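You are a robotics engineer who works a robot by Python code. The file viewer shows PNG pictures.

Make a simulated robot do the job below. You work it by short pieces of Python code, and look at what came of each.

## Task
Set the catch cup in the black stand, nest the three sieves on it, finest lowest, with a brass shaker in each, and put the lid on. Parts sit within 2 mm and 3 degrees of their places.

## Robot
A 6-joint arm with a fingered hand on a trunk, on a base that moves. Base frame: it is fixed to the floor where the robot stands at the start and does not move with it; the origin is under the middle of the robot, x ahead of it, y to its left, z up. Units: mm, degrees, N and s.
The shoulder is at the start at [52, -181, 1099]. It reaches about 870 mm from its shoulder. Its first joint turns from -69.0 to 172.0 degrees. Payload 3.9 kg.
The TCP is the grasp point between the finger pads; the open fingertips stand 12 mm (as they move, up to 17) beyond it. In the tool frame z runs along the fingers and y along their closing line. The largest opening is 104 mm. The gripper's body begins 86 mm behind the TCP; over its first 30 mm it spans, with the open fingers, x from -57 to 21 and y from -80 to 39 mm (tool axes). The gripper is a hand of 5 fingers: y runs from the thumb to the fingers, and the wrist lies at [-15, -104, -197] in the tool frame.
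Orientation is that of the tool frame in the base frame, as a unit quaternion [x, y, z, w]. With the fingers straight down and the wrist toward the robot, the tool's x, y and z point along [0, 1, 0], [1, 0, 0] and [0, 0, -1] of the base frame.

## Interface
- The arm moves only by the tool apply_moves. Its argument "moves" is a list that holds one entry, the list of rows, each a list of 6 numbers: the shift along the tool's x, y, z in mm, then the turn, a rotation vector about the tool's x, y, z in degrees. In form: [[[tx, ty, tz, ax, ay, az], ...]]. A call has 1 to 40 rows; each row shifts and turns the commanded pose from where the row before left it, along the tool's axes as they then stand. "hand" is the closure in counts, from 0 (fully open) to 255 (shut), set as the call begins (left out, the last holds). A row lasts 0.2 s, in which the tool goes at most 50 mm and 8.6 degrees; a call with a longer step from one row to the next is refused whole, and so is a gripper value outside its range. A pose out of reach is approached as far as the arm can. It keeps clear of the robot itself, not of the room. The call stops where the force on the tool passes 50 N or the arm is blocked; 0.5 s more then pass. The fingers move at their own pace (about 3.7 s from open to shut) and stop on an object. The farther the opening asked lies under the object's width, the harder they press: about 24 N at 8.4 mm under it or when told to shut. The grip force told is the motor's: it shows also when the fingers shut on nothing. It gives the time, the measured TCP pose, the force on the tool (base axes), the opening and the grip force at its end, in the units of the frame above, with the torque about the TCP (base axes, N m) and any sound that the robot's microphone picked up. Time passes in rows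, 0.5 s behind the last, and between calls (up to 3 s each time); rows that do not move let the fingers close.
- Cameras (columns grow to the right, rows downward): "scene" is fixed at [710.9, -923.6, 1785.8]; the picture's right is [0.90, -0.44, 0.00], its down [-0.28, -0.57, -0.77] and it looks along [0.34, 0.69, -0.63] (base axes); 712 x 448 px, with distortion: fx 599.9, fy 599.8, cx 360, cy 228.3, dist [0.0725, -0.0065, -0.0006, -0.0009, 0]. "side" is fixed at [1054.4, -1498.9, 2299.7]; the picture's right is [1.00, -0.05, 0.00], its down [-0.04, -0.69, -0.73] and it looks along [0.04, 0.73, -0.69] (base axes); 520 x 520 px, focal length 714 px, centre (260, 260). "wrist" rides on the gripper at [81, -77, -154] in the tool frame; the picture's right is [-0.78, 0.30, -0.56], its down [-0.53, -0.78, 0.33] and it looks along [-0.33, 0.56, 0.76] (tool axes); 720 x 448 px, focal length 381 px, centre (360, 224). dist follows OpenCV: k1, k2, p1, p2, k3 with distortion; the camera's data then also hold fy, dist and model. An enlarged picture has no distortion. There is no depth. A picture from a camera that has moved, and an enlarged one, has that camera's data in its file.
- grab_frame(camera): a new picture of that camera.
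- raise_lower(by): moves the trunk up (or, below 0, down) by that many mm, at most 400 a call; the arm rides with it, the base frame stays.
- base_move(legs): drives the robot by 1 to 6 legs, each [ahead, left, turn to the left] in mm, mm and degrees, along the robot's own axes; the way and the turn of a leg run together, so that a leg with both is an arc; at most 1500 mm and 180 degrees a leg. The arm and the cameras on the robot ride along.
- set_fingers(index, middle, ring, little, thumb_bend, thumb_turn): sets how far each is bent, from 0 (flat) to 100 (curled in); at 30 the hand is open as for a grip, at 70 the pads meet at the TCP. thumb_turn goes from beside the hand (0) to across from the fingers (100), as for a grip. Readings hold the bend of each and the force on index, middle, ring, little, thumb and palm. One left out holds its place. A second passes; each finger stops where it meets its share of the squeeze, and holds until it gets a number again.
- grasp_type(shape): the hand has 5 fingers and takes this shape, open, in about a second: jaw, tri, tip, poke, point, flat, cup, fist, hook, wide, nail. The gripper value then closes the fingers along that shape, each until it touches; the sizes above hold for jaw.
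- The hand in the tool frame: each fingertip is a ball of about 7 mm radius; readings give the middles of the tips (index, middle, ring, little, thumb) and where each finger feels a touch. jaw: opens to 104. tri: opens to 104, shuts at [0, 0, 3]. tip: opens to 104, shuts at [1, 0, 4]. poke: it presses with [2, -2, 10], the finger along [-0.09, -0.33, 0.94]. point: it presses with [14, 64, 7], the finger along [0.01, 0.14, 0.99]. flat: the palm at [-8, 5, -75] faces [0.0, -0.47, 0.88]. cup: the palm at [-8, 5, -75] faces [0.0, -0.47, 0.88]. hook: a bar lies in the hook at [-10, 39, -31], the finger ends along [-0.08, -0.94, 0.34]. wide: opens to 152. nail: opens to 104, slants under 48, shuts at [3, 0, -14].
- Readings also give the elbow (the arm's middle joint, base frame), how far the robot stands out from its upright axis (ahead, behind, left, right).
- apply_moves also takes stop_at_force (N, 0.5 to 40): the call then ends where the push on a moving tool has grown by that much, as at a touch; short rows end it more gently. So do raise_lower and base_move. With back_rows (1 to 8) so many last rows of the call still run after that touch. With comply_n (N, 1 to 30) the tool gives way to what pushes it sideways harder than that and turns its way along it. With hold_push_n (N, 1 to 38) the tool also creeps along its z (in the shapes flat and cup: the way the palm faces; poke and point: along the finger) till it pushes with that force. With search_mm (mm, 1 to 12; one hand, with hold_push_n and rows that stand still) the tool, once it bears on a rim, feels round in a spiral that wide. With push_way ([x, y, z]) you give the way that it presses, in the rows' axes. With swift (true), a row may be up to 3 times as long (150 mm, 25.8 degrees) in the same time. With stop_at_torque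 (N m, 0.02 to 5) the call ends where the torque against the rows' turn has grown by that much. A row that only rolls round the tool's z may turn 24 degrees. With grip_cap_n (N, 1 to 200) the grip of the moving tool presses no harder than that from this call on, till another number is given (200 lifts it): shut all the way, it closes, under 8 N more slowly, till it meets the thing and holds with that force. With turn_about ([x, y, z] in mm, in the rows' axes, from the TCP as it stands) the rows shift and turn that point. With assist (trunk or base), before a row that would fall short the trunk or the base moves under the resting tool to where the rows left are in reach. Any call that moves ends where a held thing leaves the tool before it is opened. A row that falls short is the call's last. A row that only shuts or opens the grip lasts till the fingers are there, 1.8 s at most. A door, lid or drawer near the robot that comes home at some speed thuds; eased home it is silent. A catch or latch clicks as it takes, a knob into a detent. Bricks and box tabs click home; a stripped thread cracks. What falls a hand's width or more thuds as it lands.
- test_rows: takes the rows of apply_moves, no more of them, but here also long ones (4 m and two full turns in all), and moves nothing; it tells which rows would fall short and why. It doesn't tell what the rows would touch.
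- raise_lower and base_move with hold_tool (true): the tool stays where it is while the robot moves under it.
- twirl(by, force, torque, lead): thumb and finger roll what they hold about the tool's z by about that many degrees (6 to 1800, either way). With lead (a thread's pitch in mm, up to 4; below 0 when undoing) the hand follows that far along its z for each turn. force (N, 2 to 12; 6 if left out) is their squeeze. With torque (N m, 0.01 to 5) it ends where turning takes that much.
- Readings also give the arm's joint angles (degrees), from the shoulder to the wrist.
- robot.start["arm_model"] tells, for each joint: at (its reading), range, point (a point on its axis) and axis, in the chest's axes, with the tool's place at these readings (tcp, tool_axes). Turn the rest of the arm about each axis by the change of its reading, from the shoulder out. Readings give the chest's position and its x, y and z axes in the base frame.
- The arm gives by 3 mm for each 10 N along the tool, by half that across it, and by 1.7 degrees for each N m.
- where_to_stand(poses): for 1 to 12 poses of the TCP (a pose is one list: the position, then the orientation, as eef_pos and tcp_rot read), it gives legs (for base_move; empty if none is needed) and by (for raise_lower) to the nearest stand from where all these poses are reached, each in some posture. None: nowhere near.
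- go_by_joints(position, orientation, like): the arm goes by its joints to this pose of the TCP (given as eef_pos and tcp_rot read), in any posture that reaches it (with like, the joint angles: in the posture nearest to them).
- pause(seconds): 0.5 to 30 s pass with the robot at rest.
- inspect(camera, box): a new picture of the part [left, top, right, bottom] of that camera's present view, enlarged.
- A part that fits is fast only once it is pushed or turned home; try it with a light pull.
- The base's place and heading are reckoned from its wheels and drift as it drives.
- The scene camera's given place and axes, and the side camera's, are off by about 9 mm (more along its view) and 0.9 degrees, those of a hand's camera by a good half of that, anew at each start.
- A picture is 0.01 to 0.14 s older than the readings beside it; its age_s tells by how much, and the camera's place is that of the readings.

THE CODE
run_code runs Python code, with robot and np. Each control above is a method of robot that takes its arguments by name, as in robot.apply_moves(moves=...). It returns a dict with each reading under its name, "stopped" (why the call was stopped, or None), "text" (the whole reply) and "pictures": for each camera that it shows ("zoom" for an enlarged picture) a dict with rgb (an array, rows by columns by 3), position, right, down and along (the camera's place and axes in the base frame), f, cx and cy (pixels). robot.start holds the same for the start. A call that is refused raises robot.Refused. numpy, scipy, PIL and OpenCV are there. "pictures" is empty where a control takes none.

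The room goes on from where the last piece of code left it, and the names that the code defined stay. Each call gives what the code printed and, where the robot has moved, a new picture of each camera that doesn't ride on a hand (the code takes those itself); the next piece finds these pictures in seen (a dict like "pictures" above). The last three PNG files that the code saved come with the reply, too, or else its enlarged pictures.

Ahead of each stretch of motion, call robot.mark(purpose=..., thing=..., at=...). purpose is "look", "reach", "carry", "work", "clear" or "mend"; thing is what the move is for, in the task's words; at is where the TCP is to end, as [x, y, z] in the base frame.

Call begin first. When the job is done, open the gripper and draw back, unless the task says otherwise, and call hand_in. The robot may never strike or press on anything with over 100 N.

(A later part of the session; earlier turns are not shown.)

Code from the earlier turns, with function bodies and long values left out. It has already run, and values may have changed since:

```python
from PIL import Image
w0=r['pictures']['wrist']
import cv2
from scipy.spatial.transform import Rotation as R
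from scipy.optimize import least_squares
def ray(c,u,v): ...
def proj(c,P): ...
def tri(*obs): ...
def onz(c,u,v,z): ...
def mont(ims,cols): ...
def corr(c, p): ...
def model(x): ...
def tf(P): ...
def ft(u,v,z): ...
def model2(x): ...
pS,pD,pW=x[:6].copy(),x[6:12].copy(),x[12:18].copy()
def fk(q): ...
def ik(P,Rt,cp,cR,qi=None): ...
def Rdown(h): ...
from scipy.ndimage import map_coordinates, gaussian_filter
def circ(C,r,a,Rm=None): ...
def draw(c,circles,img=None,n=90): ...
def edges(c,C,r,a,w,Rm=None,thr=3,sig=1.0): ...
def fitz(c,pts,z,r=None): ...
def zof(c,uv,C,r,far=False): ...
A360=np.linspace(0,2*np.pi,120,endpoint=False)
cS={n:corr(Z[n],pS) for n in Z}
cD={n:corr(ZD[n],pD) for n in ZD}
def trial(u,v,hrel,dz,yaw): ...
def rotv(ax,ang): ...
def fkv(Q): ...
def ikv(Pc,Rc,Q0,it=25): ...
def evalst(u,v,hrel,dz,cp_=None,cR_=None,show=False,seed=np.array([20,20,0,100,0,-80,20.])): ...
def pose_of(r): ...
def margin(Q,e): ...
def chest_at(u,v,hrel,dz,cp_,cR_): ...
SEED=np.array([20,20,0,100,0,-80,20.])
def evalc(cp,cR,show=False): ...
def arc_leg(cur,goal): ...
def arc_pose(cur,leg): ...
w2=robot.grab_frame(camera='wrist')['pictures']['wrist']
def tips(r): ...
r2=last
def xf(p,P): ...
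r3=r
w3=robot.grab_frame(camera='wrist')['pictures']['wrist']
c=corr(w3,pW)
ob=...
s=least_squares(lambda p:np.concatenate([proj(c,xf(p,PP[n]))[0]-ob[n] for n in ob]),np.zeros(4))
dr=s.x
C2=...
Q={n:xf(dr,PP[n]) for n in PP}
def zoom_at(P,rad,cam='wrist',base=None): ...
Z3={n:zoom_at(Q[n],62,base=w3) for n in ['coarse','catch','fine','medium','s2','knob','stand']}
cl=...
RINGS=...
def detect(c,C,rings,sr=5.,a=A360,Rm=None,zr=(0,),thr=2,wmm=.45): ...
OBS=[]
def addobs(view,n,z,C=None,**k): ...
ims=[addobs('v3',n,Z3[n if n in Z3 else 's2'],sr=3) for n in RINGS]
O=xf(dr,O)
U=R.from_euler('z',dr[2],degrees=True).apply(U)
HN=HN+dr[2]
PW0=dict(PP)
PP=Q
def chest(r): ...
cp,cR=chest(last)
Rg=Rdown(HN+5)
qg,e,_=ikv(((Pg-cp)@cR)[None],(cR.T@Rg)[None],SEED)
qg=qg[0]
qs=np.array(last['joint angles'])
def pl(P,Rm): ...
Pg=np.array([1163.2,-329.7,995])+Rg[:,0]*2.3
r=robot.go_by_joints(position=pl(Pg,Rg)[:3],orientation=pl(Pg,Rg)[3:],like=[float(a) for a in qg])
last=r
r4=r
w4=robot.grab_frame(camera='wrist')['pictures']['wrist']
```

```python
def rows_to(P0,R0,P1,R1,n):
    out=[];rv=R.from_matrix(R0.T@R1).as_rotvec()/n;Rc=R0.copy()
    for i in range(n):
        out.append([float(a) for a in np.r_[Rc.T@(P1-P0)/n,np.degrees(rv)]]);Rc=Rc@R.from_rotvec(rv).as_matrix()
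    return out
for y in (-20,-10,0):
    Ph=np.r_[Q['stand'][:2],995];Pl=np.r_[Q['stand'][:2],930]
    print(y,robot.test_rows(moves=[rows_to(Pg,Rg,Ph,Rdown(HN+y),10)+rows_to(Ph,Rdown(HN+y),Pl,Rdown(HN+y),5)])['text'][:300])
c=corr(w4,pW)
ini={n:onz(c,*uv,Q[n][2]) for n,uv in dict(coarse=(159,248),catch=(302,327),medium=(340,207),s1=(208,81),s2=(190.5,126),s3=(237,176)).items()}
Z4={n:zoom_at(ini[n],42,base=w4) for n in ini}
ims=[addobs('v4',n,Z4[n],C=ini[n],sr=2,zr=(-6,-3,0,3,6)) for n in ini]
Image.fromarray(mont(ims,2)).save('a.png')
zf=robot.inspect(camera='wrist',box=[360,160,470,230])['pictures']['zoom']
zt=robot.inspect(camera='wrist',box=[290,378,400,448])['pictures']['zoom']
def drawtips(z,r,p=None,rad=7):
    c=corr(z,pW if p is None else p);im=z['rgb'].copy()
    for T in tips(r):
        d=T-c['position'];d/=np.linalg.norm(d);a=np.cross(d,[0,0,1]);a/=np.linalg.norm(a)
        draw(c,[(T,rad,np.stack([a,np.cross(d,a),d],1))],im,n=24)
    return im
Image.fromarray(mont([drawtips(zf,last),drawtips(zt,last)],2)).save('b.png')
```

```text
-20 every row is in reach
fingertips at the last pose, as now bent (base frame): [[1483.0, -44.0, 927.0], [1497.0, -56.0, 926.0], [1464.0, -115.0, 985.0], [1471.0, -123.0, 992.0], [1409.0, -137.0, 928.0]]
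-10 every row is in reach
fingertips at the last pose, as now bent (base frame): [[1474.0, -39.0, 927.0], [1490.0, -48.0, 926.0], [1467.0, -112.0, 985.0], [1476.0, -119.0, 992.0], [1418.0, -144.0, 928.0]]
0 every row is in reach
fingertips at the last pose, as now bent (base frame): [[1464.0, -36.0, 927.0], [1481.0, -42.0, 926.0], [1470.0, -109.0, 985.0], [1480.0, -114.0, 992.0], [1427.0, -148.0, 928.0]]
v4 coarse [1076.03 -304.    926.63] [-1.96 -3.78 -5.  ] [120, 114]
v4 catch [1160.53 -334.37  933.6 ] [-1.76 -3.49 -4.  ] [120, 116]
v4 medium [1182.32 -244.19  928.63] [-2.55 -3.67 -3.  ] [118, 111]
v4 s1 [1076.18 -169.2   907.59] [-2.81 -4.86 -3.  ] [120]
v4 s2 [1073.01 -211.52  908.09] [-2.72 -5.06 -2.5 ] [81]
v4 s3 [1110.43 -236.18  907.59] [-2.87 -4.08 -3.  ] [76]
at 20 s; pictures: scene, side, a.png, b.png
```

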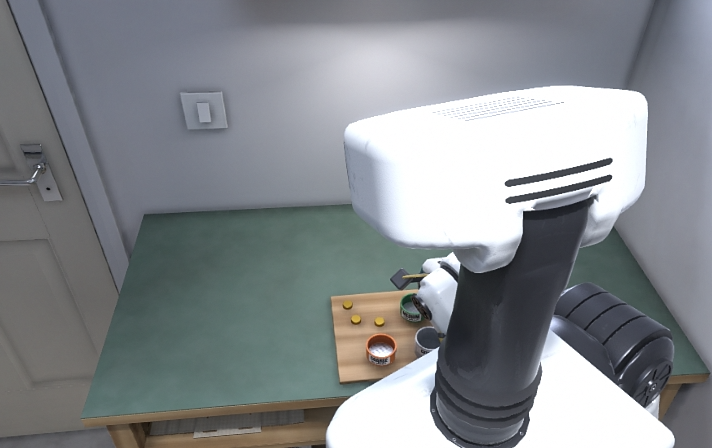

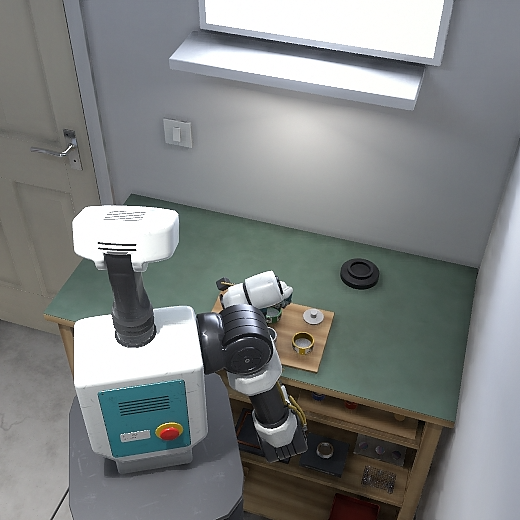

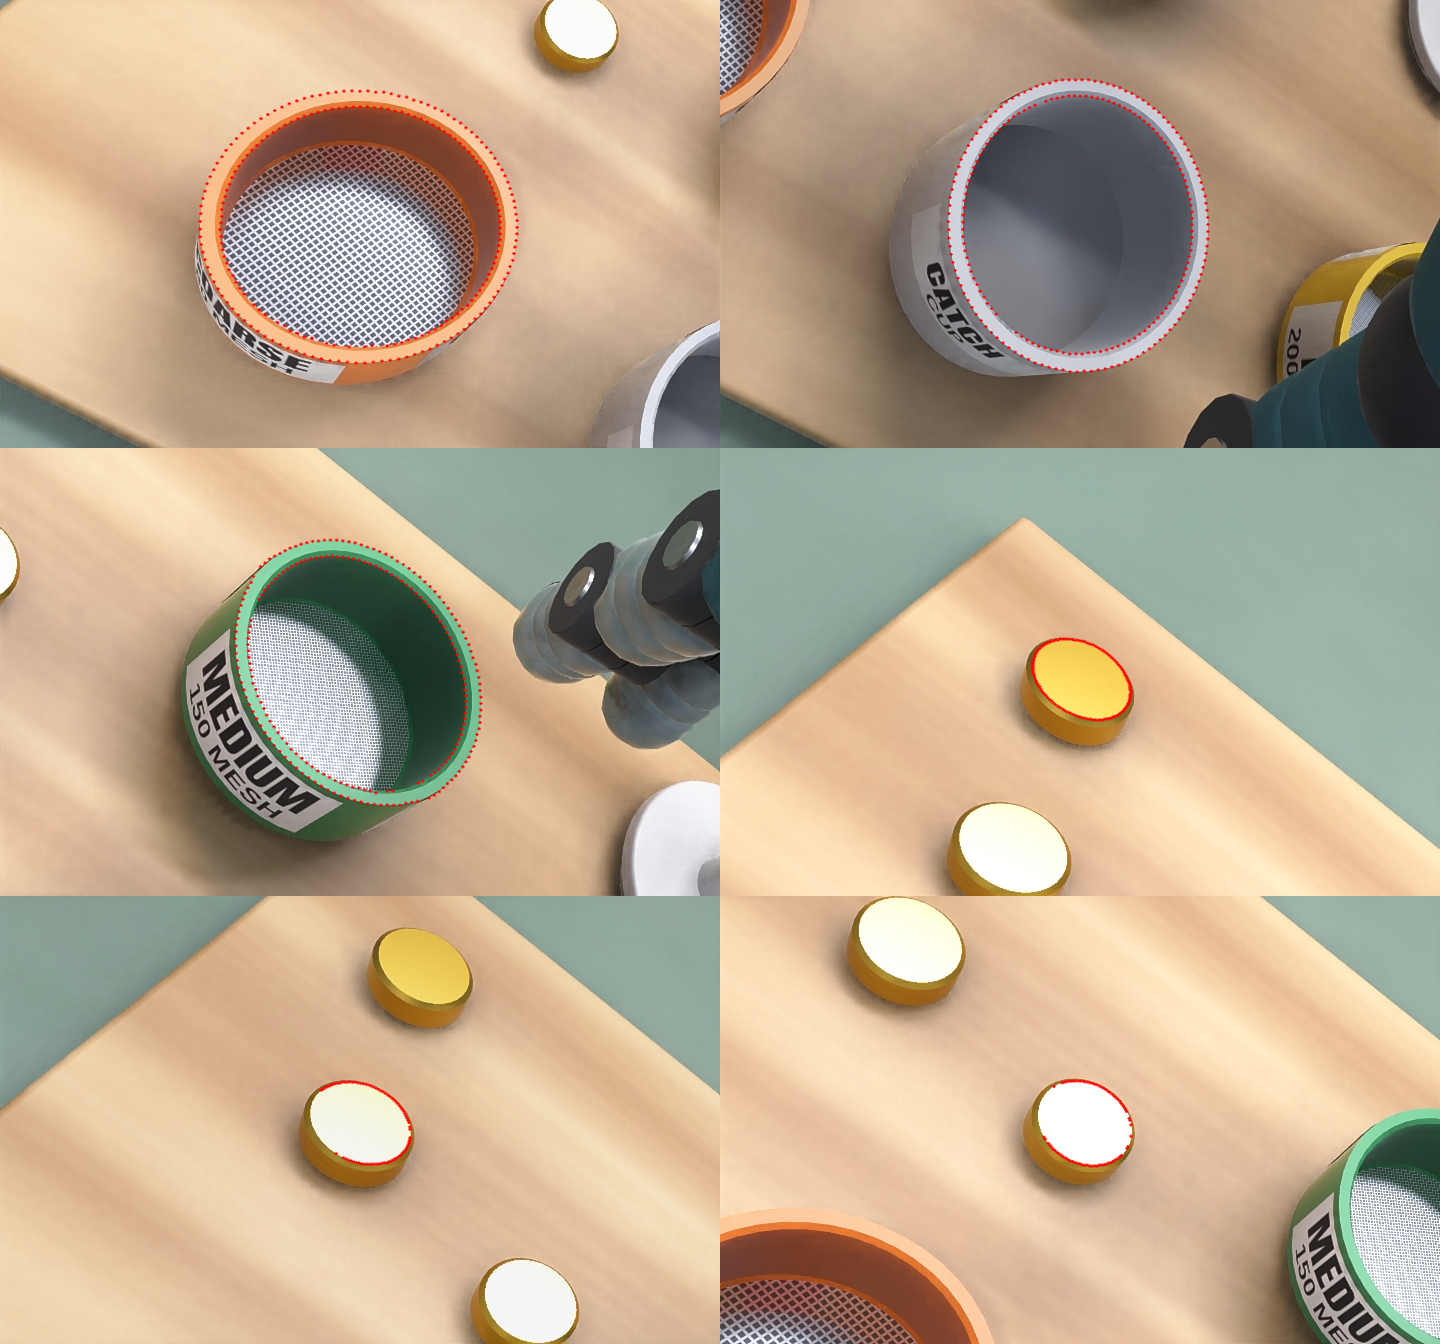

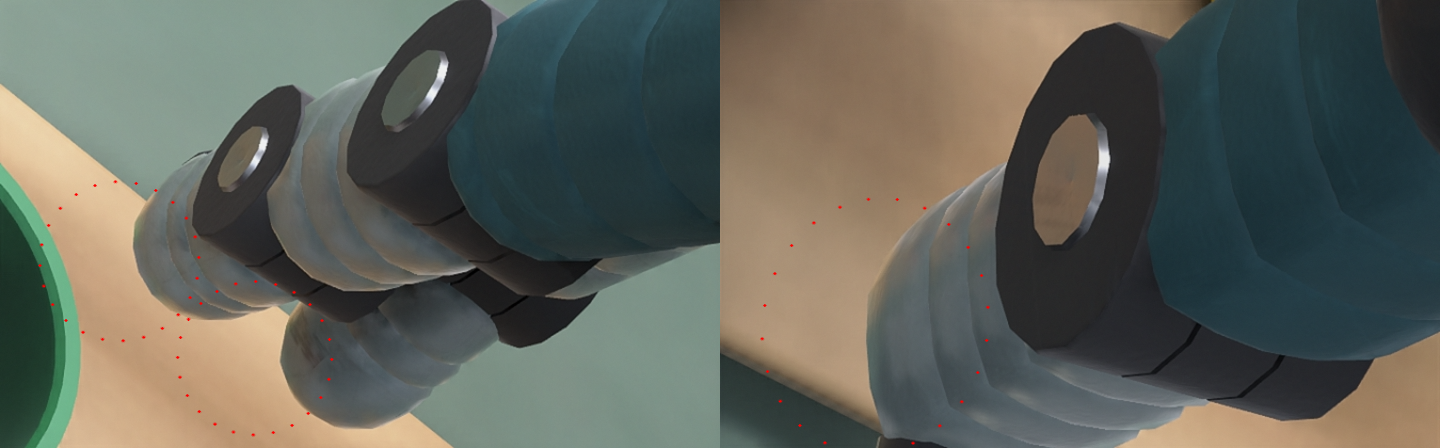

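```python
TIPS=[({a:v for a,v in zf.items() if a!='rgb'},tips(r4)[0],(211,242)),({a:v for a,v in zf.items() if a!='rgb'},tips(r4)[1],(354,355)),({a:v for a,v in zt.items() if a!='rgb'},tips(r4)[4],(260,328))]
def onzv(c,E,z):
    d=np.outer((E[:,0]-c['cx'])/c['f'],c['right'])+np.outer((E[:,1]-c['cy'])/c['f'],c['down'])+c['along']
    return c['position']+d*((z-c['position'][2])/d[:,2])[:,None]
_corr=corr if '_corr' not in globals() else _corr
def corr(c,p):
    d=_corr(c,p)
    if len(p)>6: d['f']=c['f']*(1+p[6]/100)
    return d
def bundle(tipsig=.7,vs=(.3,.04),use=None,verbose=True,fs=.5):
    ob=[o for o in OBS if use is None or o['view'] in use]
    ns=sorted({o['n'] for o in ob});views=sorted({o['view'] for o in ob})
    def f(x):
        p=x[:7];sc=1+x[7]/100;P=dict(zip(ns,x[8:8+3*len(ns)].reshape(-1,3)));Vp=dict(zip(views,x[8+3*len(ns):].reshape(-1,6)));res=[]
        for o in ob:
            c=corr(o['cam'],p+np.r_[Vp[o['view']],0]);C=P[o['n']]
            for (r_,dz),E in zip(RINGS[o['n']],o['E']):
                if len(E):
                    e=(np.linalg.norm(onzv(c,E,C[2]+dz)[:,:2]-C[:2],axis=1)-r_*sc)/(.0004*np.linalg.norm(C-c['position']))
                    res.append(np.sign(e)*np.sqrt(np.log1p(e*e))*.35)
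        for cam,T,uv in TIPS: res.append((proj(corr(cam,p),T)[0]-uv)/cam['f']*200/tipsig)
        res.append(p/[4,4,6,.4,.4,.4,fs]);res.append([x[7]/1.])
        for v in views: res.append(Vp[v]/np.repeat(vs,3))
        for a,b in (('coarse','fine'),('coarse','medium'),('s1','s2'),('s1','s3')):
            if a in P and b in P: res.append([(P[a][2]-P[b][2])/.15])
        return np.concatenate(res)
    x0=np.r_[np.r_[pW,0][:7],0,np.concatenate([Q[n] for n in ns]),np.zeros(6*len(views))]
    s=least_squares(f,x0,x_scale='jac');x=s.x;sd=np.sqrt(np.diag(np.linalg.inv(s.jac.T@s.jac)))
    P=dict(zip(ns,x[8:8+3*len(ns)].reshape(-1,3)))
    if verbose:
        print('cost',s.cost,len(s.fun),'p',x[:8],'sd',sd[:8])
        for i,n in enumerate(ns): print(' ',n,P[n],sd[8+3*i:11+3*i])
        for v,a in zip(views,x[8+3*len(ns):].reshape(-1,6)): print(' ',v,a)
    return x[:7].copy(),1+x[7]/100,P
a=bundle(tipsig=100);b=bundle()
```

```text
cost 23.053925011200363 2362 p [-1.4  -4.18  1.96 -0.15 -0.47 -0.06 -0.04  0.74] sd [3.04 2.51 4.16 0.23 0.14 0.3  0.22 0.18]
  catch [1156.   -332.34  933.  ] [1.99 1.94 4.93]
  coarse [1070.85 -301.89  926.92] [1.94 1.94 4.95]
  fine [1249.22 -351.6   926.93] [2.09 2.13 4.95]
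  medium [1178.34 -241.22  926.92] [1.91 1.95 4.95]
  s1 [1071.09 -164.36  905.05] [1.97 1.95 4.98]
  s2 [1068.16 -206.75  905.05] [1.91 1.96 4.98]
  s3 [1106.15 -232.45  905.05] [1.9  1.95 4.98]
  stand [1445.06  -93.84  917.24] [2.34 2.93 5.12]
  v3 [-0.06  0.   -0.02  0.   -0.01 -0.  ]
  v4 [ 0.05 -0.02  0.03 -0.01  0.01 -0.  ]
cost 26.732999766822783 2362 p [-5.09  0.75  7.    0.04 -0.62 -0.25 -0.07  0.77] sd [0.45 0.8  1.19 0.18 0.11 0.21 0.2  0.17]
  catch [1156.4  -334.2   925.31] [0.76 0.53 1.13]
  coarse [1071.04 -304.18  919.33] [0.74 0.67 1.17]
  fine [1249.71 -352.98  919.32] [0.84 0.72 1.17]
  medium [1178.24 -242.95  919.31] [0.81 0.56 1.16]
  s1 [1070.53 -166.64  897.56] [1.   0.73 1.23]
  s2 [1067.83 -209.06  897.56] [0.88 0.71 1.23]
  s3 [1105.95 -234.58  897.56] [0.83 0.61 1.23]
  stand [1444.33  -94.03  909.1 ] [1.49 1.7  1.74]
  v3 [-0.1  -0.06 -0.05  0.01 -0.02  0.01]
  v4 [ 0.1   0.01  0.08 -0.01  0.02 -0.  ]
at 20 s; pictures: none, as the robot has not moved
```

```python
pW,sc,Pn=bundle(tipsig=1.2,verbose=False);print(pW,sc,Pn['catch'])
dk=Pn['fine']-Q['fine'];Q['knob']=Q['knob']+dk
Q.update(Pn)
for n in RINGS: RINGS[n]=[(a*sc,b) for a,b in RINGS[n]]
from scipy.spatial.transform import Slerp
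cmdP,cmdR=Pg.copy(),Rg.copy()
def plan(pts,R1=None,vmax=40,acc=12,rnd=30,vend=None,rot=(0,1),P0=None,R0=None):
    P0=cmdP if P0 is None else P0;R0=cmdR if R0 is None else R0;R1=R0 if R1 is None else R1
    W=[np.array(P0,float)]+[np.array(p,float) for p in pts];dense=[W[0]]
    for i in range(1,len(W)-1):
        a,b=W[i-1]-W[i],W[i+1]-W[i];la,lb=np.linalg.norm(a),np.linalg.norm(b)
        ra,rb=(rnd[i-1] if isinstance(rnd,list) else (rnd,rnd))
        A=W[i]+a/la*min(ra,la*(.99 if i==1 else .49));B=W[i]+b/lb*min(rb,lb*(.99 if i==len(W)-2 else .49))
        for t in np.linspace(0,1,15): dense.append((1-t)**2*A+2*t*(1-t)*W[i]+t*t*B)
    dense.append(W[-1]);dense=np.array(dense);s=np.r_[0,np.cumsum(np.linalg.norm(np.diff(dense,axis=0),axis=1))];L=max(s[-1],1e-6)
    rv=R.from_matrix(R0.T@R1).as_rotvec()
    for n in range(1,60):
        k=np.arange(n);v=np.minimum(vmax,np.minimum((k+.7)*acc,(n-k-.4)*acc))
        if v.sum()<L: continue
        f=np.cumsum(v)/v.sum();g=np.clip((f-rot[0])/(rot[1]-rot[0]),0,1)
        if np.degrees(np.linalg.norm(rv))*np.diff(np.r_[0,g]).max()<8: break
    Ps=np.stack([np.interp(f*L,s,dense[:,j]) for j in range(3)],1);rows=[];Pc,Rc=W[0],R0;Rs=[]
    for p,gg in zip(Ps,g):
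        Rn=R0@R.from_rotvec(rv*gg).as_matrix();Rs.append(Rn)
        rows.append([float(a) for a in np.r_[Rc.T@(p-Pc),np.degrees(R.from_matrix(Rc.T@Rn).as_rotvec())]]);Pc,Rc=p,Rn
    return rows,Ps,np.array(Rs)
def brief(r):
    P,Rm=pose_of(r)
    print('t',r['time_s'],'stop',r['stopped'],'P',P,'err',P-cmdP,np.degrees(R.from_matrix(Rm@cmdR.T).as_rotvec()),'F',r['contact_force'],'open',r['opening'],'grip',r['gripper_force'],r['finger forces'],'q',r['joint angles'],'trunk',r['trunk travel left (down, up)'],[(k,r[k]) for k in r if k not in robot.start])
def go(pts,R1=None,extra=0,pk={},**k):
    global cmdP,cmdR,last
    rows,Ps,Rs=plan(pts,R1,**pk)
    r=robot.apply_moves(moves=[rows+[[0.]*6]*extra],**k);last=r
    cmdP,cmdR=Ps[-1],Rs[-1];brief(r)
    if r['stopped']: cmdP=pose_of(r)[0]
    return r
def grip(h,n=1,**k):
    global last
    r=robot.apply_moves(moves=[[[0.]*6]*n],hand=int(h),**k);last=r;brief(r);print('tips',r['fingertips']);return r
cnt=lambda o:int(round(255*(1-o/104)))
Pt=np.r_[Q['catch'][:2],Q['catch'][2]-11]
robot.mark(purpose='reach',thing='catch cup',at=[float(a) for a in Pt])
r=go([Pt+[0,0,35],Pt],hand=cnt(70),pk=dict(vmax=16,acc=7));r5=r;print(r['fingertips'],r['pictures'].keys())
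w5=robot.grab_frame(camera='wrist')['pictures']['wrist']
Z5={n:zoom_at(Q[n],45,base=w5) for n in ['coarse','catch','s1','s2','s3']}
ims=[addobs('v5',n,Z5[n],sr=2) for n in Z5]
Image.fromarray(mont(ims+[drawtips(Z5['catch'],r)],2)).save('a.png')
```

```text
[-5.14  0.13  6.69 -0.07 -0.55 -0.1  -0.08] 1.0076914074237713 [1156.18 -334.11  925.76]
t 22.3 stop None P [1154.6 -335.6  914.8] err [-1.58 -1.49  0.04] [0.13 0.1  0.06] F [0.3, -0.1, 0.7] open 71.4 grip 0.0 [0.1, 0.0, 0.1, 0.1, 0.0, 0.0] q [-13.5, 8.9, 0.0, 126.1, -8.9, -79.5, 28.5] trunk [-435.0, 22.0] [("joints allow a turn about the tool's z of", [10.0, -130.0])]
[[8.7, 42.0, 4.7], [-8.6, 42.7, 3.9], [-25.4, -7.2, -55.0], [-35.7, -7.0, -61.9], [0.4, -43.2, 2.8]] dict_keys([])
v5 coarse [1071.55 -302.99  919.77] [0.62 0.81 0.  ] [120, 115]
v5 catch [1155.68 -332.23  925.76] [-0.5   1.88  0.  ] [22, 32]
v5 s1 [1072.38 -167.51  898.  ] [ 1.5  -1.25  0.  ] [33]
v5 s2 [1068.6  -207.93  898.  ] [0.56 0.75 0.  ] [106]
v5 s3 [1106.64 -233.51  897.99] [0.56 0.81 0.  ] [120]
at 22 s; pictures: scene, side, a.png
```

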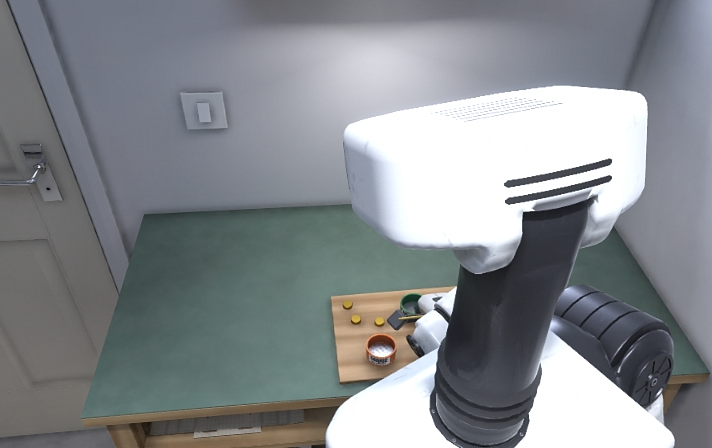

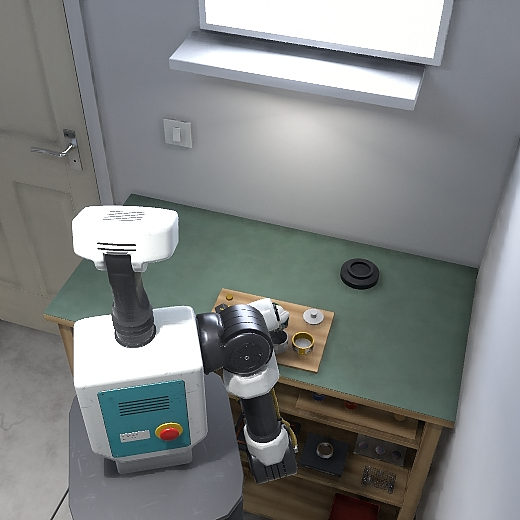

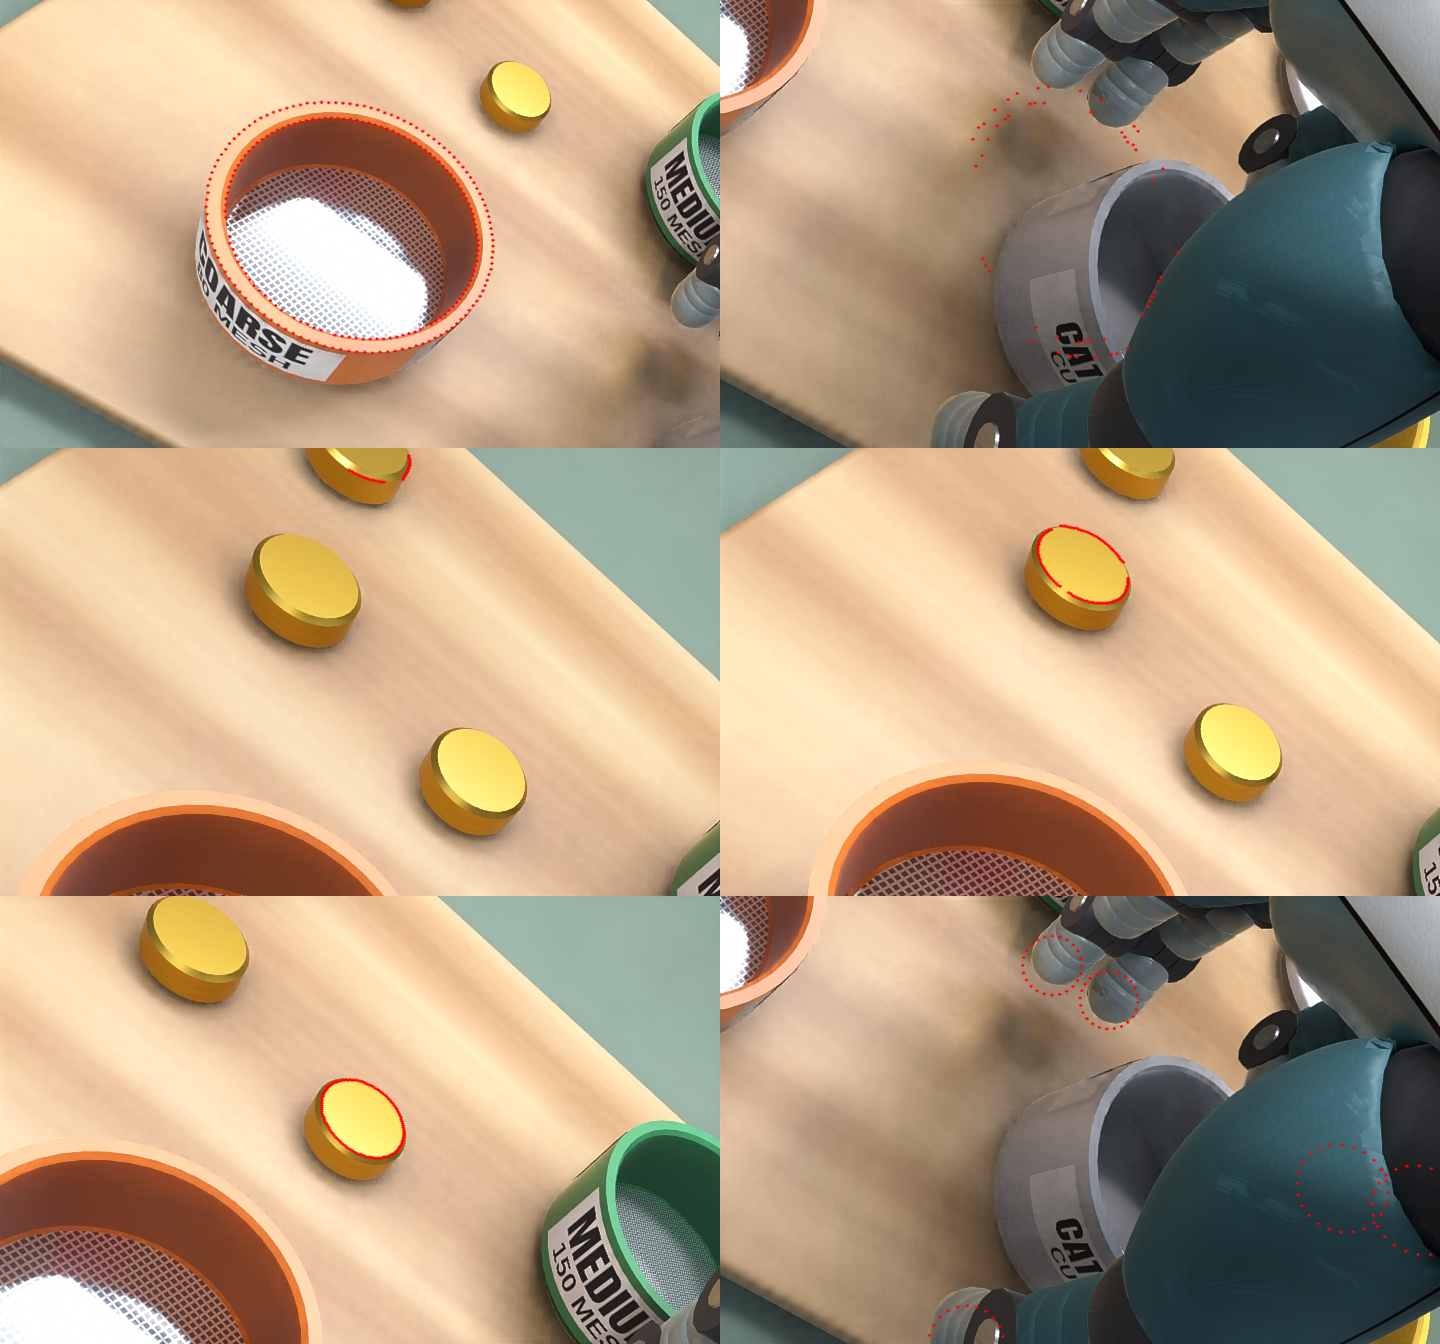

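```python
OBS[:]=[o for o in OBS if not(o['view']=='v5' and o['n'] in('catch','s1'))]
print(last['text'])
zs_=robot.inspect(camera='side',box=[255,310,320,375])['pictures']['zoom']
Image.fromarray(draw(corr(zs_,pD),[(PW0['catch'],27.2),(PW0['fine'],27.2)],n=30)).save('a.png')
zc=robot.inspect(camera='wrist',box=[290,240,530,390])['pictures']['zoom']
Image.fromarray(mont([w5['rgb'],zc['rgb']],1)).save('b.png')
zs2=robot.inspect(camera='scene',box=[360,300,460,380])['pictures']['zoom'];Image.fromarray(zs2['rgb']).save('c.png')
print(plan([Pt+[0,0,35],Pt],P0=Pg,vmax=16,acc=7)[0])
```

```text
time_s: 22.3
eef_pos: [1154.6, -335.6, 914.8]
tcp_rot: [0.154, 0.988, 0.001, -0.001]
contact_force: [0.3, -0.1, 0.7]
wrist_torque: [-0.02, 0.06, 0.0]
opening: 71.4
gripper_force: 0.0
shape: tri
bend: [43.0, 43.0, 95.0, 96.0, 42.0, 99.0]
finger forces: [0.1, 0.0, 0.1, 0.1, 0.0, 0.0]
fingertips: [[8.7, 42.0, 4.7], [-8.6, 42.7, 3.9], [-25.4, -7.2, -55.0], [-35.7, -7.0, -61.9], [0.4, -43.2, 2.8]]
joint angles: [-13.5, 8.9, 0.0, 126.1, -8.9, -79.5, 28.5]
elbow: [1133.6, -730.5, 1008.4]
joints allow a turn about the tool's z of: [10.0, -130.0]
trunk travel left (down, up): [-435.0, 22.0]
robot x, y, heading: [899.1, -718.9, 97.0]
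stands out: [418.0, 287.0, 284.0, 367.0]
chest position: [907.3, -751.3, 1332.3]
chest axes: [[-0.1232, 0.9924, -0.0013], [-0.9924, -0.1232, 0.0024], [0.0022, 0.0016, 1.0]]
[[0.2722125572882022, -0.5692563583952427, 4.059925526480242, 0.0, 0.0, 0.0], [0.6610876391282401, -1.3824797275311291, 9.859819135737553, 0.0, 0.0, 0.0], [0.8117056624948495, -1.6974551582912965, 13.28283658470832, 0.0, 0.0, 0.0], [0.6178202114676913, -1.2919980151788757, 13.338671648348736, 0.0, 0.0, 0.0], [0.418318230683051, -0.8747954724106873, 13.380305376578576, 0.0, 0.0, 0.0], [0.216205167179389, -0.452132581100701, 13.40602759218848, 0.0, 0.0, 0.0], [0.035930711269267376, -0.07513902391362505, 9.390682834963513, 0.0, 0.0, 0.0], [0.0, 0.0, 3.521714909556522, 0.0, 0.0, 0.0]]
at 22 s; pictures: a.png, b.png, c.png
```

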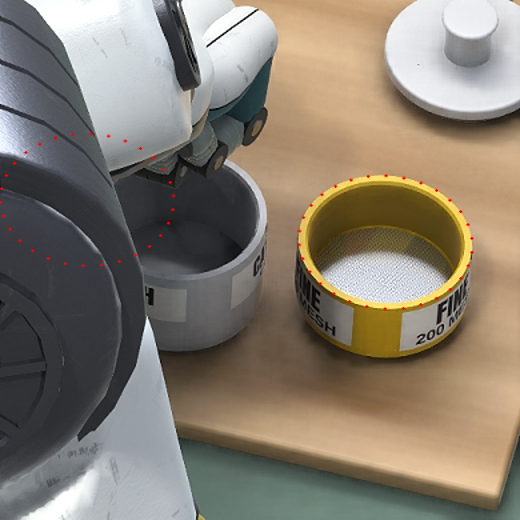

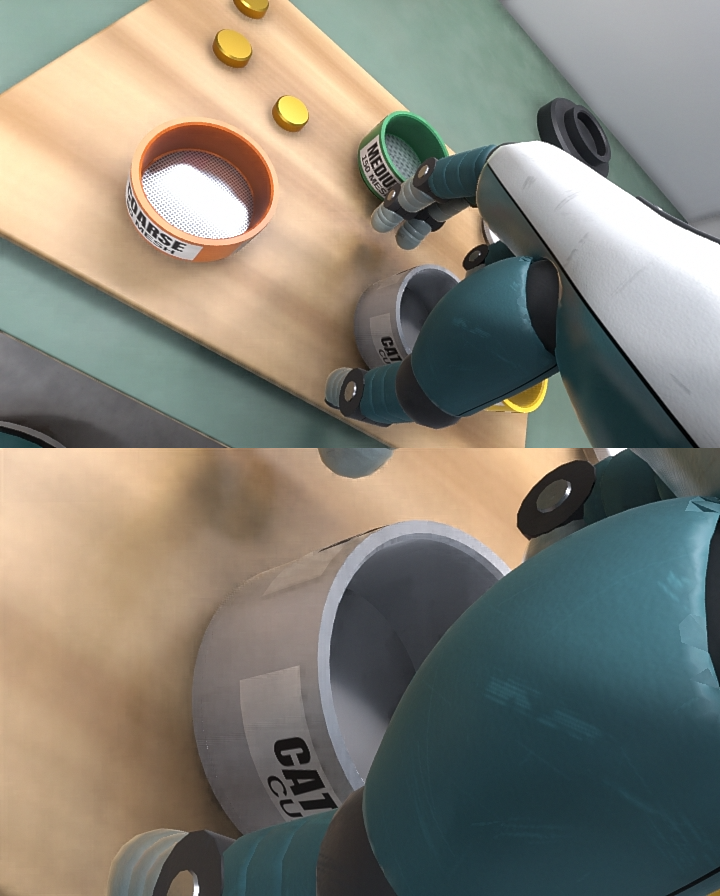

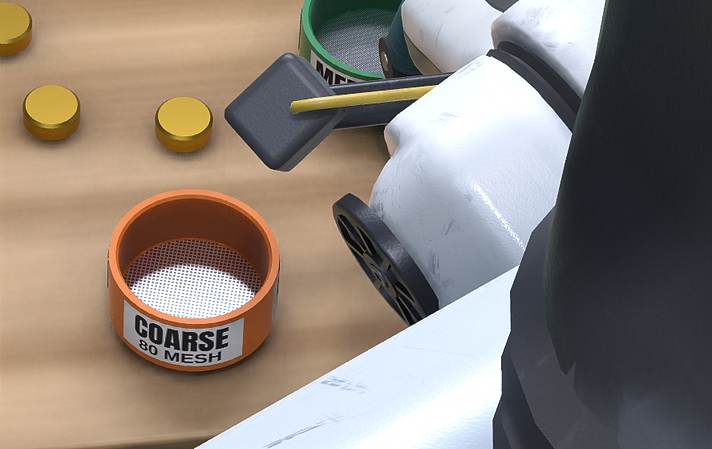

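```python
def mark_pts(im,E):
    for e in E:
        for p in e: cv2.circle(im,(int(round(p[0]*16)),int(round(p[1]*16))),14,(255,0,0),-1,cv2.LINE_AA,4)
    return im
def fit3(c,E,rings,C,Rm=None,tilt=False,zsig=50):
    Rm=np.eye(3) if Rm is None else Rm
    def f(x):
        Rr=R.from_rotvec(np.radians([x[3],x[4],0])).as_matrix()@Rm;nz=Rr[:,2];res=[]
        for (r_,dz),e in zip(rings,E):
            if len(e)==0: continue
            d=np.outer((e[:,0]-c['cx'])/c['f'],c['right'])+np.outer((e[:,1]-c['cy'])/c['f'],c['down'])+c['along'];Cc=x[:3]+nz*dz
            X=c['position']+d*(((Cc-c['position'])@nz)/(d@nz))[:,None];ee=(np.linalg.norm(X-Cc,axis=1)-r_)/.06
            res.append(np.sign(ee)*np.sqrt(np.log1p(ee*ee))*.5)
        res.append(x[3:]/(5 if tilt else .001));res.append([(x[2]-C[2])/zsig]);return np.concatenate(res)
    s=least_squares(f,np.r_[C,0,0]);sd=np.sqrt(np.diag(np.linalg.inv(s.jac.T@s.jac)))
    return s.x,sd,round(float(np.median(abs(s.fun))),2)
c=corr(zc,pW)
C,r_,e=fitz(c,[(421,72),(319,205),(352,345),(500,108),(350,103)],Q['catch'][2]);print(C,r_,e)
b,E=detect(c,C,RINGS['catch'],sr=3);print(b,fit3(c,E,RINGS['catch'],b),fit3(c,E,RINGS['catch'],b,tilt=True))
im=draw(c,[(b-[0,0,35.5],27.4)],mark_pts(zc['rgb'].copy(),E),n=40);Image.fromarray(im).save('a.png')
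c2=corr(zs_,pD);b2,E2=detect(c2,onz(c2,180,222,PW0['catch'][2]),[(27.2,0),(24.15,-1)],sr=4);print(b2-PW0['catch'],b-Q['catch'])
Image.fromarray(mark_pts(zs_['rgb'].copy(),E2)).save('b.png')
P,Rm=pose_of(last);print('in tool',Rm.T@(b-P))
cupN=b
z=zoom_at(Q['stand'],60,base=w5);Image.fromarray(addobs('v5','stand',z,sr=4)).save('c.png')
```

```text
[1186.29 -341.94  925.76] 27.97176760943618 0.021591802059166554
[1185.79 -341.44  925.76] (array([1185.66, -341.49,  925.91,   -0.  ,   -0.  ]), array([0.13, 0.07, 0.16, 0.  , 0.  ]), 0.27) (array([1185.64, -341.52,  926.02,   -0.21,   -0.23]), array([0.25, 0.11, 0.27, 0.11, 0.17]), 0.29)
[28.93 -7.26  0.  ] [29.6  -7.33  0.  ]
in tool [-31.46   3.95 -11.03]
v5 stand [1445.36  -94.33  909.6 ] [0.44 0.62 0.  ] [25, 67]
at 22 s; pictures: a.png, b.png, c.png
```

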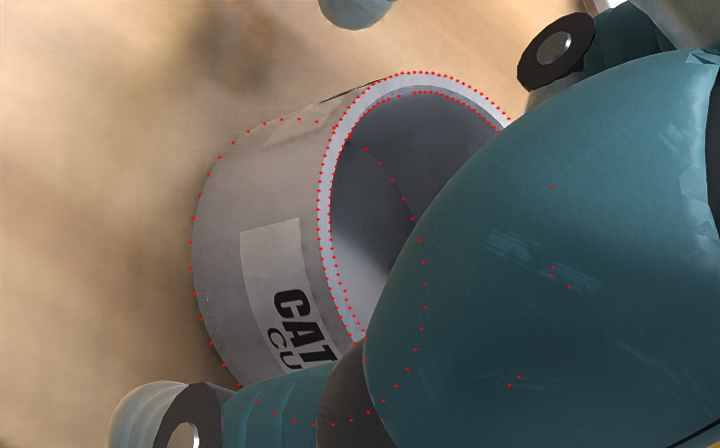

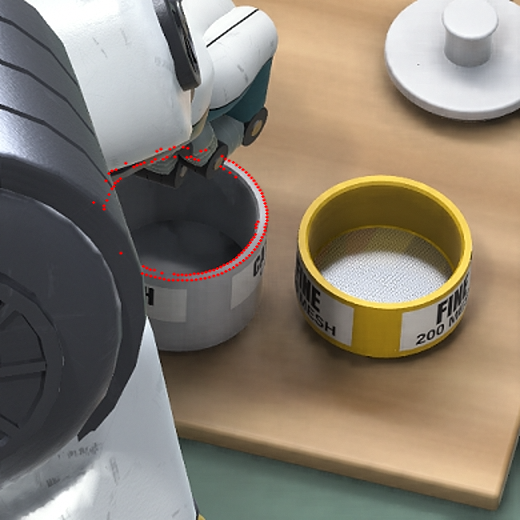

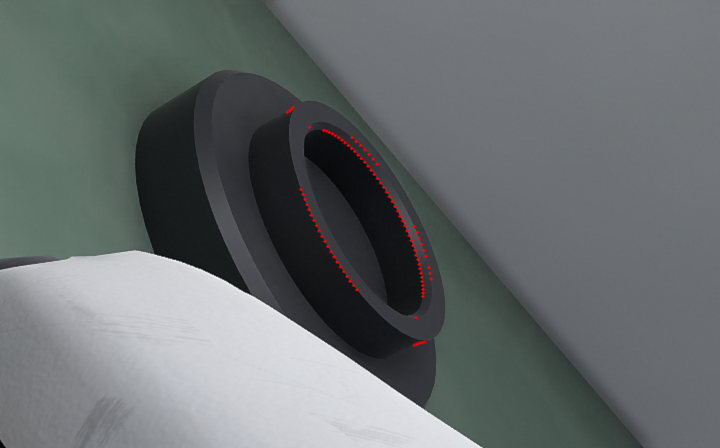

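```python
OBS.pop()
RINGS['cupN']=RINGS['catch'];Q['cupN']=np.array([1185.7,-341.5,925.9])
Pt=np.r_[Q['cupN'][:2],914.8]
robot.mark(purpose='reach',thing='catch cup',at=[float(a) for a in Pt])
r=go([Pt+[1.2,1.2,0]],pk=dict(vmax=10,acc=5));r6=r
w6=robot.grab_frame(camera='wrist')['pictures']['wrist']
Z6={n:zoom_at(Q[n],45,base=w6) for n in ['coarse','cupN','s2','s3']}
ims=[addobs('v6',n,Z6[n],sr=2) for n in Z6]
Image.fromarray(mont(ims,2)).save('a.png')
```

```text
t 23.7 stop None P [1185.4 -339.1  914.2] err [-1.5  1.2 -0.6] [0.24 0.08 0.06] F [-0.5, -0.3, 0.3] open 71.4 grip 0.0 [0.1, 0.0, 0.0, 0.0, 0.0, 0.0] q [-17.6, 20.0, 0.0, 127.0, -2.2, -77.1, 36.4] trunk [-435.0, 22.0] [("joints allow a turn about the tool's z of", [40.0, -140.0])]
v6 coarse [1071.81 -302.43  919.77] [0.88 1.37 0.  ] [117, 117]
v6 cupN [1186.7  -341.13  925.9 ] [1.   0.37 0.  ] [96, 108]
v6 s2 [1069.04 -206.93  898.  ] [1.   1.75 0.  ] [67]
v6 s3 [1107.2  -232.7   897.99] [1.12 1.62 0.  ] [120]
at 24 s; pictures: scene, side, a.png
```

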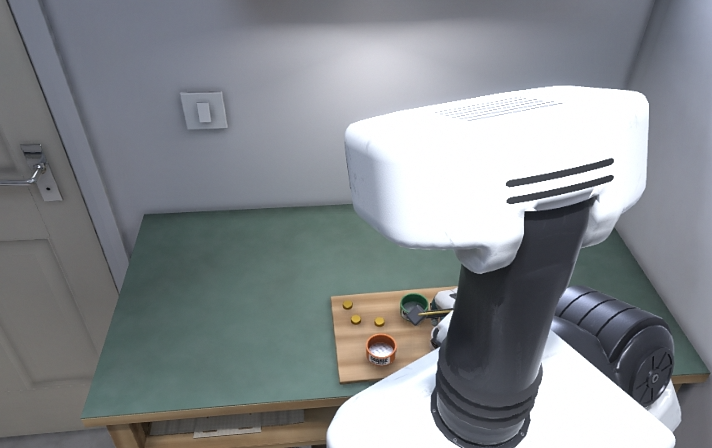

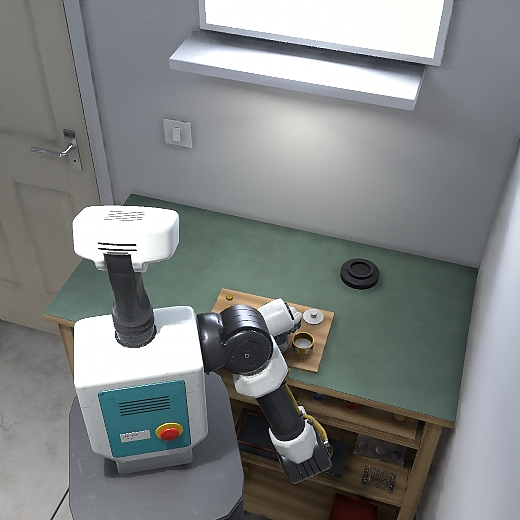

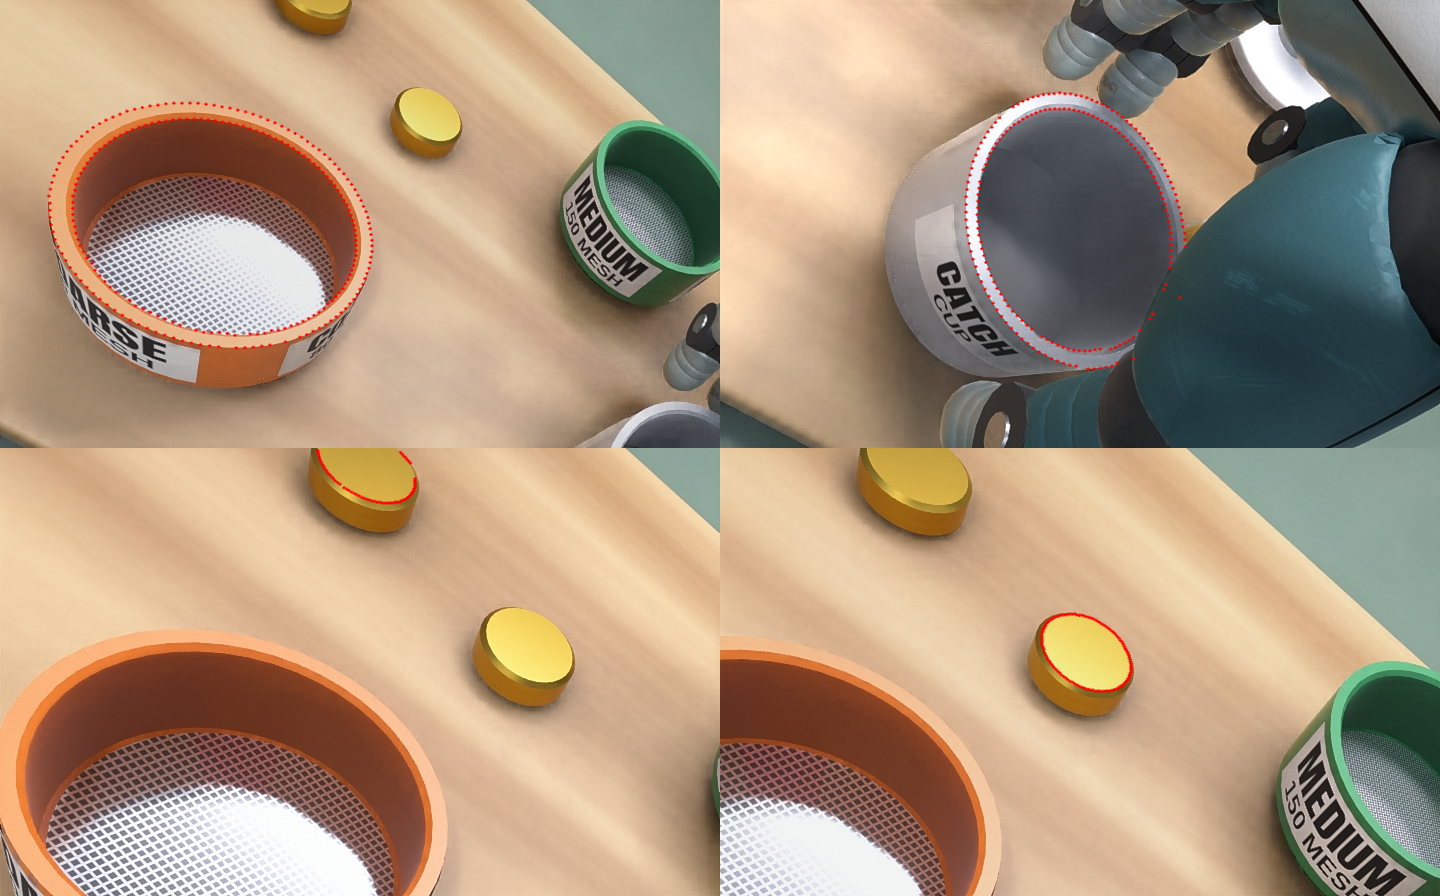

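```python
r=go([cmdP+[1,-1.5,0]],hand=255,grip_cap_n=10,extra=5);print(r['text'])
CAM_R=None
def toolcam(z):
    # camera expressed in the tool frame (fixed mount)
    d=dict(z);d['position']=CAM_P;d['right'],d['down'],d['along']=CAM_R.T;return corr(d,pW)
Ms=[];Ps_=[]
for rr,ww in ((r3,w3),(r4,w4),(r5,w5),(r6,w6),(r2,w2),(robot.start,w0)):
    P,Rm=pose_of(rr);Ms.append(Rm.T@np.stack([ww['right'],ww['down'],ww['along']],1));Ps_.append(Rm.T@(ww['position']-P))
CAM_R=R.from_matrix(np.array(Ms)).mean().as_matrix();CAM_P=np.mean(Ps_,0);print(np.array(Ps_))
def toolpose(w):
    M=np.stack([w['right'],w['down'],w['along']],1);Rm=R.from_matrix(M@CAM_R.T).as_matrix();return w['position']-Rm@CAM_P,Rm
def meas(C,rings,base,rad=42,sr=3,zr=(-3,-1.5,0,1.5,3),tilt=True,a=A360,Rm=None,zsig=50,thr=2):
    z=zoom_at(C,rad,base=base);c=corr(z,pW);b,E=detect(c,C,rings,sr=sr,zr=zr,a=a,Rm=Rm,thr=thr)
    x,sd,e=fit3(c,E,rings,b,tilt=tilt,zsig=zsig)
    for k in range(2):
        Rr=R.from_rotvec(np.radians([x[3],x[4],0])).as_matrix();w=max(2,.35*c['f']/np.linalg.norm(b-c['position']))
        E=[edges(c,x[:3]+Rr[:,2]*dz,r_,a,w,Rr,thr=thr) for r_,dz in rings];x,sd,e=fit3(c,E,rings,np.r_[x[:2],b[2]],tilt=tilt,zsig=zsig)
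    P,Rt=toolpose(z);print('C',x,'sd',sd,e,[len(e) for e in E],'tool',Rt.T@(x[:3]-P))
    return x,mark_pts(z['rgb'].copy(),E),z,E
def wrist(): return robot.grab_frame(camera='wrist')['pictures']['wrist']
w=wrist();x_,im,z,E=meas(Q['cupN'],RINGS['catch'],w);Image.fromarray(mont([im,drawtips(z,last)],2)).save('a.png')
```

```text
t 25.4 stop None P [1186.6 -340.5  915.1] err [-1.3  1.3  0.3] [0.24 0.08 0.06] F [0.0, -0.1, 0.1] open 47.9 grip 10.1 [5.0, 4.6, 0.0, 0.0, 9.6, 0.0] q [-17.9, 20.3, 0.0, 127.1, -2.1, -76.9, 36.6] trunk [-435.0, 22.0] [('mean force', [-0.01, 0.01, -0.04]), ('touch', [[7.9, 25.3, 4.2], [-7.5, 25.8, 4.7], None, None, [0.0, -28.7, 3.0]]), ("joints allow a turn about the tool's z of", [40.0, -140.0])]
time_s: 25.4
eef_pos: [1186.6, -340.5, 915.1]
tcp_rot: [0.154, 0.988, 0.002, -0.001]
contact_force: [0.0, -0.1, 0.1]
mean force: [-0.01, 0.01, -0.04]
wrist_torque: [0.03, 0.01, 0.0]
opening: 47.9
gripper_force: 10.1
shape: tri
bend: [53.0, 53.0, 98.0, 99.0, 52.0, 100.0]
finger forces: [5.0, 4.6, 0.0, 0.0, 9.6, 0.0]
fingertips: [[9.0, 30.4, 3.7], [-8.4, 29.6, 4.0], [-25.0, -6.5, -58.8], [-36.6, -7.7, -65.7], [-0.5, -34.1, 2.3]]
touch: [[7.9, 25.3, 4.2], [-7.5, 25.8, 4.7], -, -, [0.0, -28.7, 3.0]]
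joint angles: [-17.9, 20.3, 0.0, 127.1, -2.1, -76.9, 36.6]
elbow: [1202.5, -741.2, 1030.3]
joints allow a turn about the tool's z of: [40.0, -140.0]
trunk travel left (down, up): [-435.0, 22.0]
robot x, y, heading: [899.1, -718.9, 97.0]
stands out: [402.0, 287.0, 284.0, 398.0]
chest position: [907.8, -751.3, 1332.3]
chest axes: [[-0.1232, 0.9924, -0.0013], [-0.9924, -0.1232, 0.0028], [0.0026, 0.0016, 1.0]]
[[  81.71  -76.69 -152.64]
 [  81.98  -77.26 -153.67]
 [  81.78  -75.42 -152.94]
 [  80.46  -76.77 -154.77]
 [  81.39  -77.01 -154.11]
 [  79.64  -78.   -154.08]]
C [1185.28 -340.98  925.3    -0.21   -0.19] sd [0.09 0.05 0.13 0.1  0.09] 0.36 [90, 114] tool [  0.44  -0.26 -12.11]
at 25 s; pictures: scene, side, a.png
```

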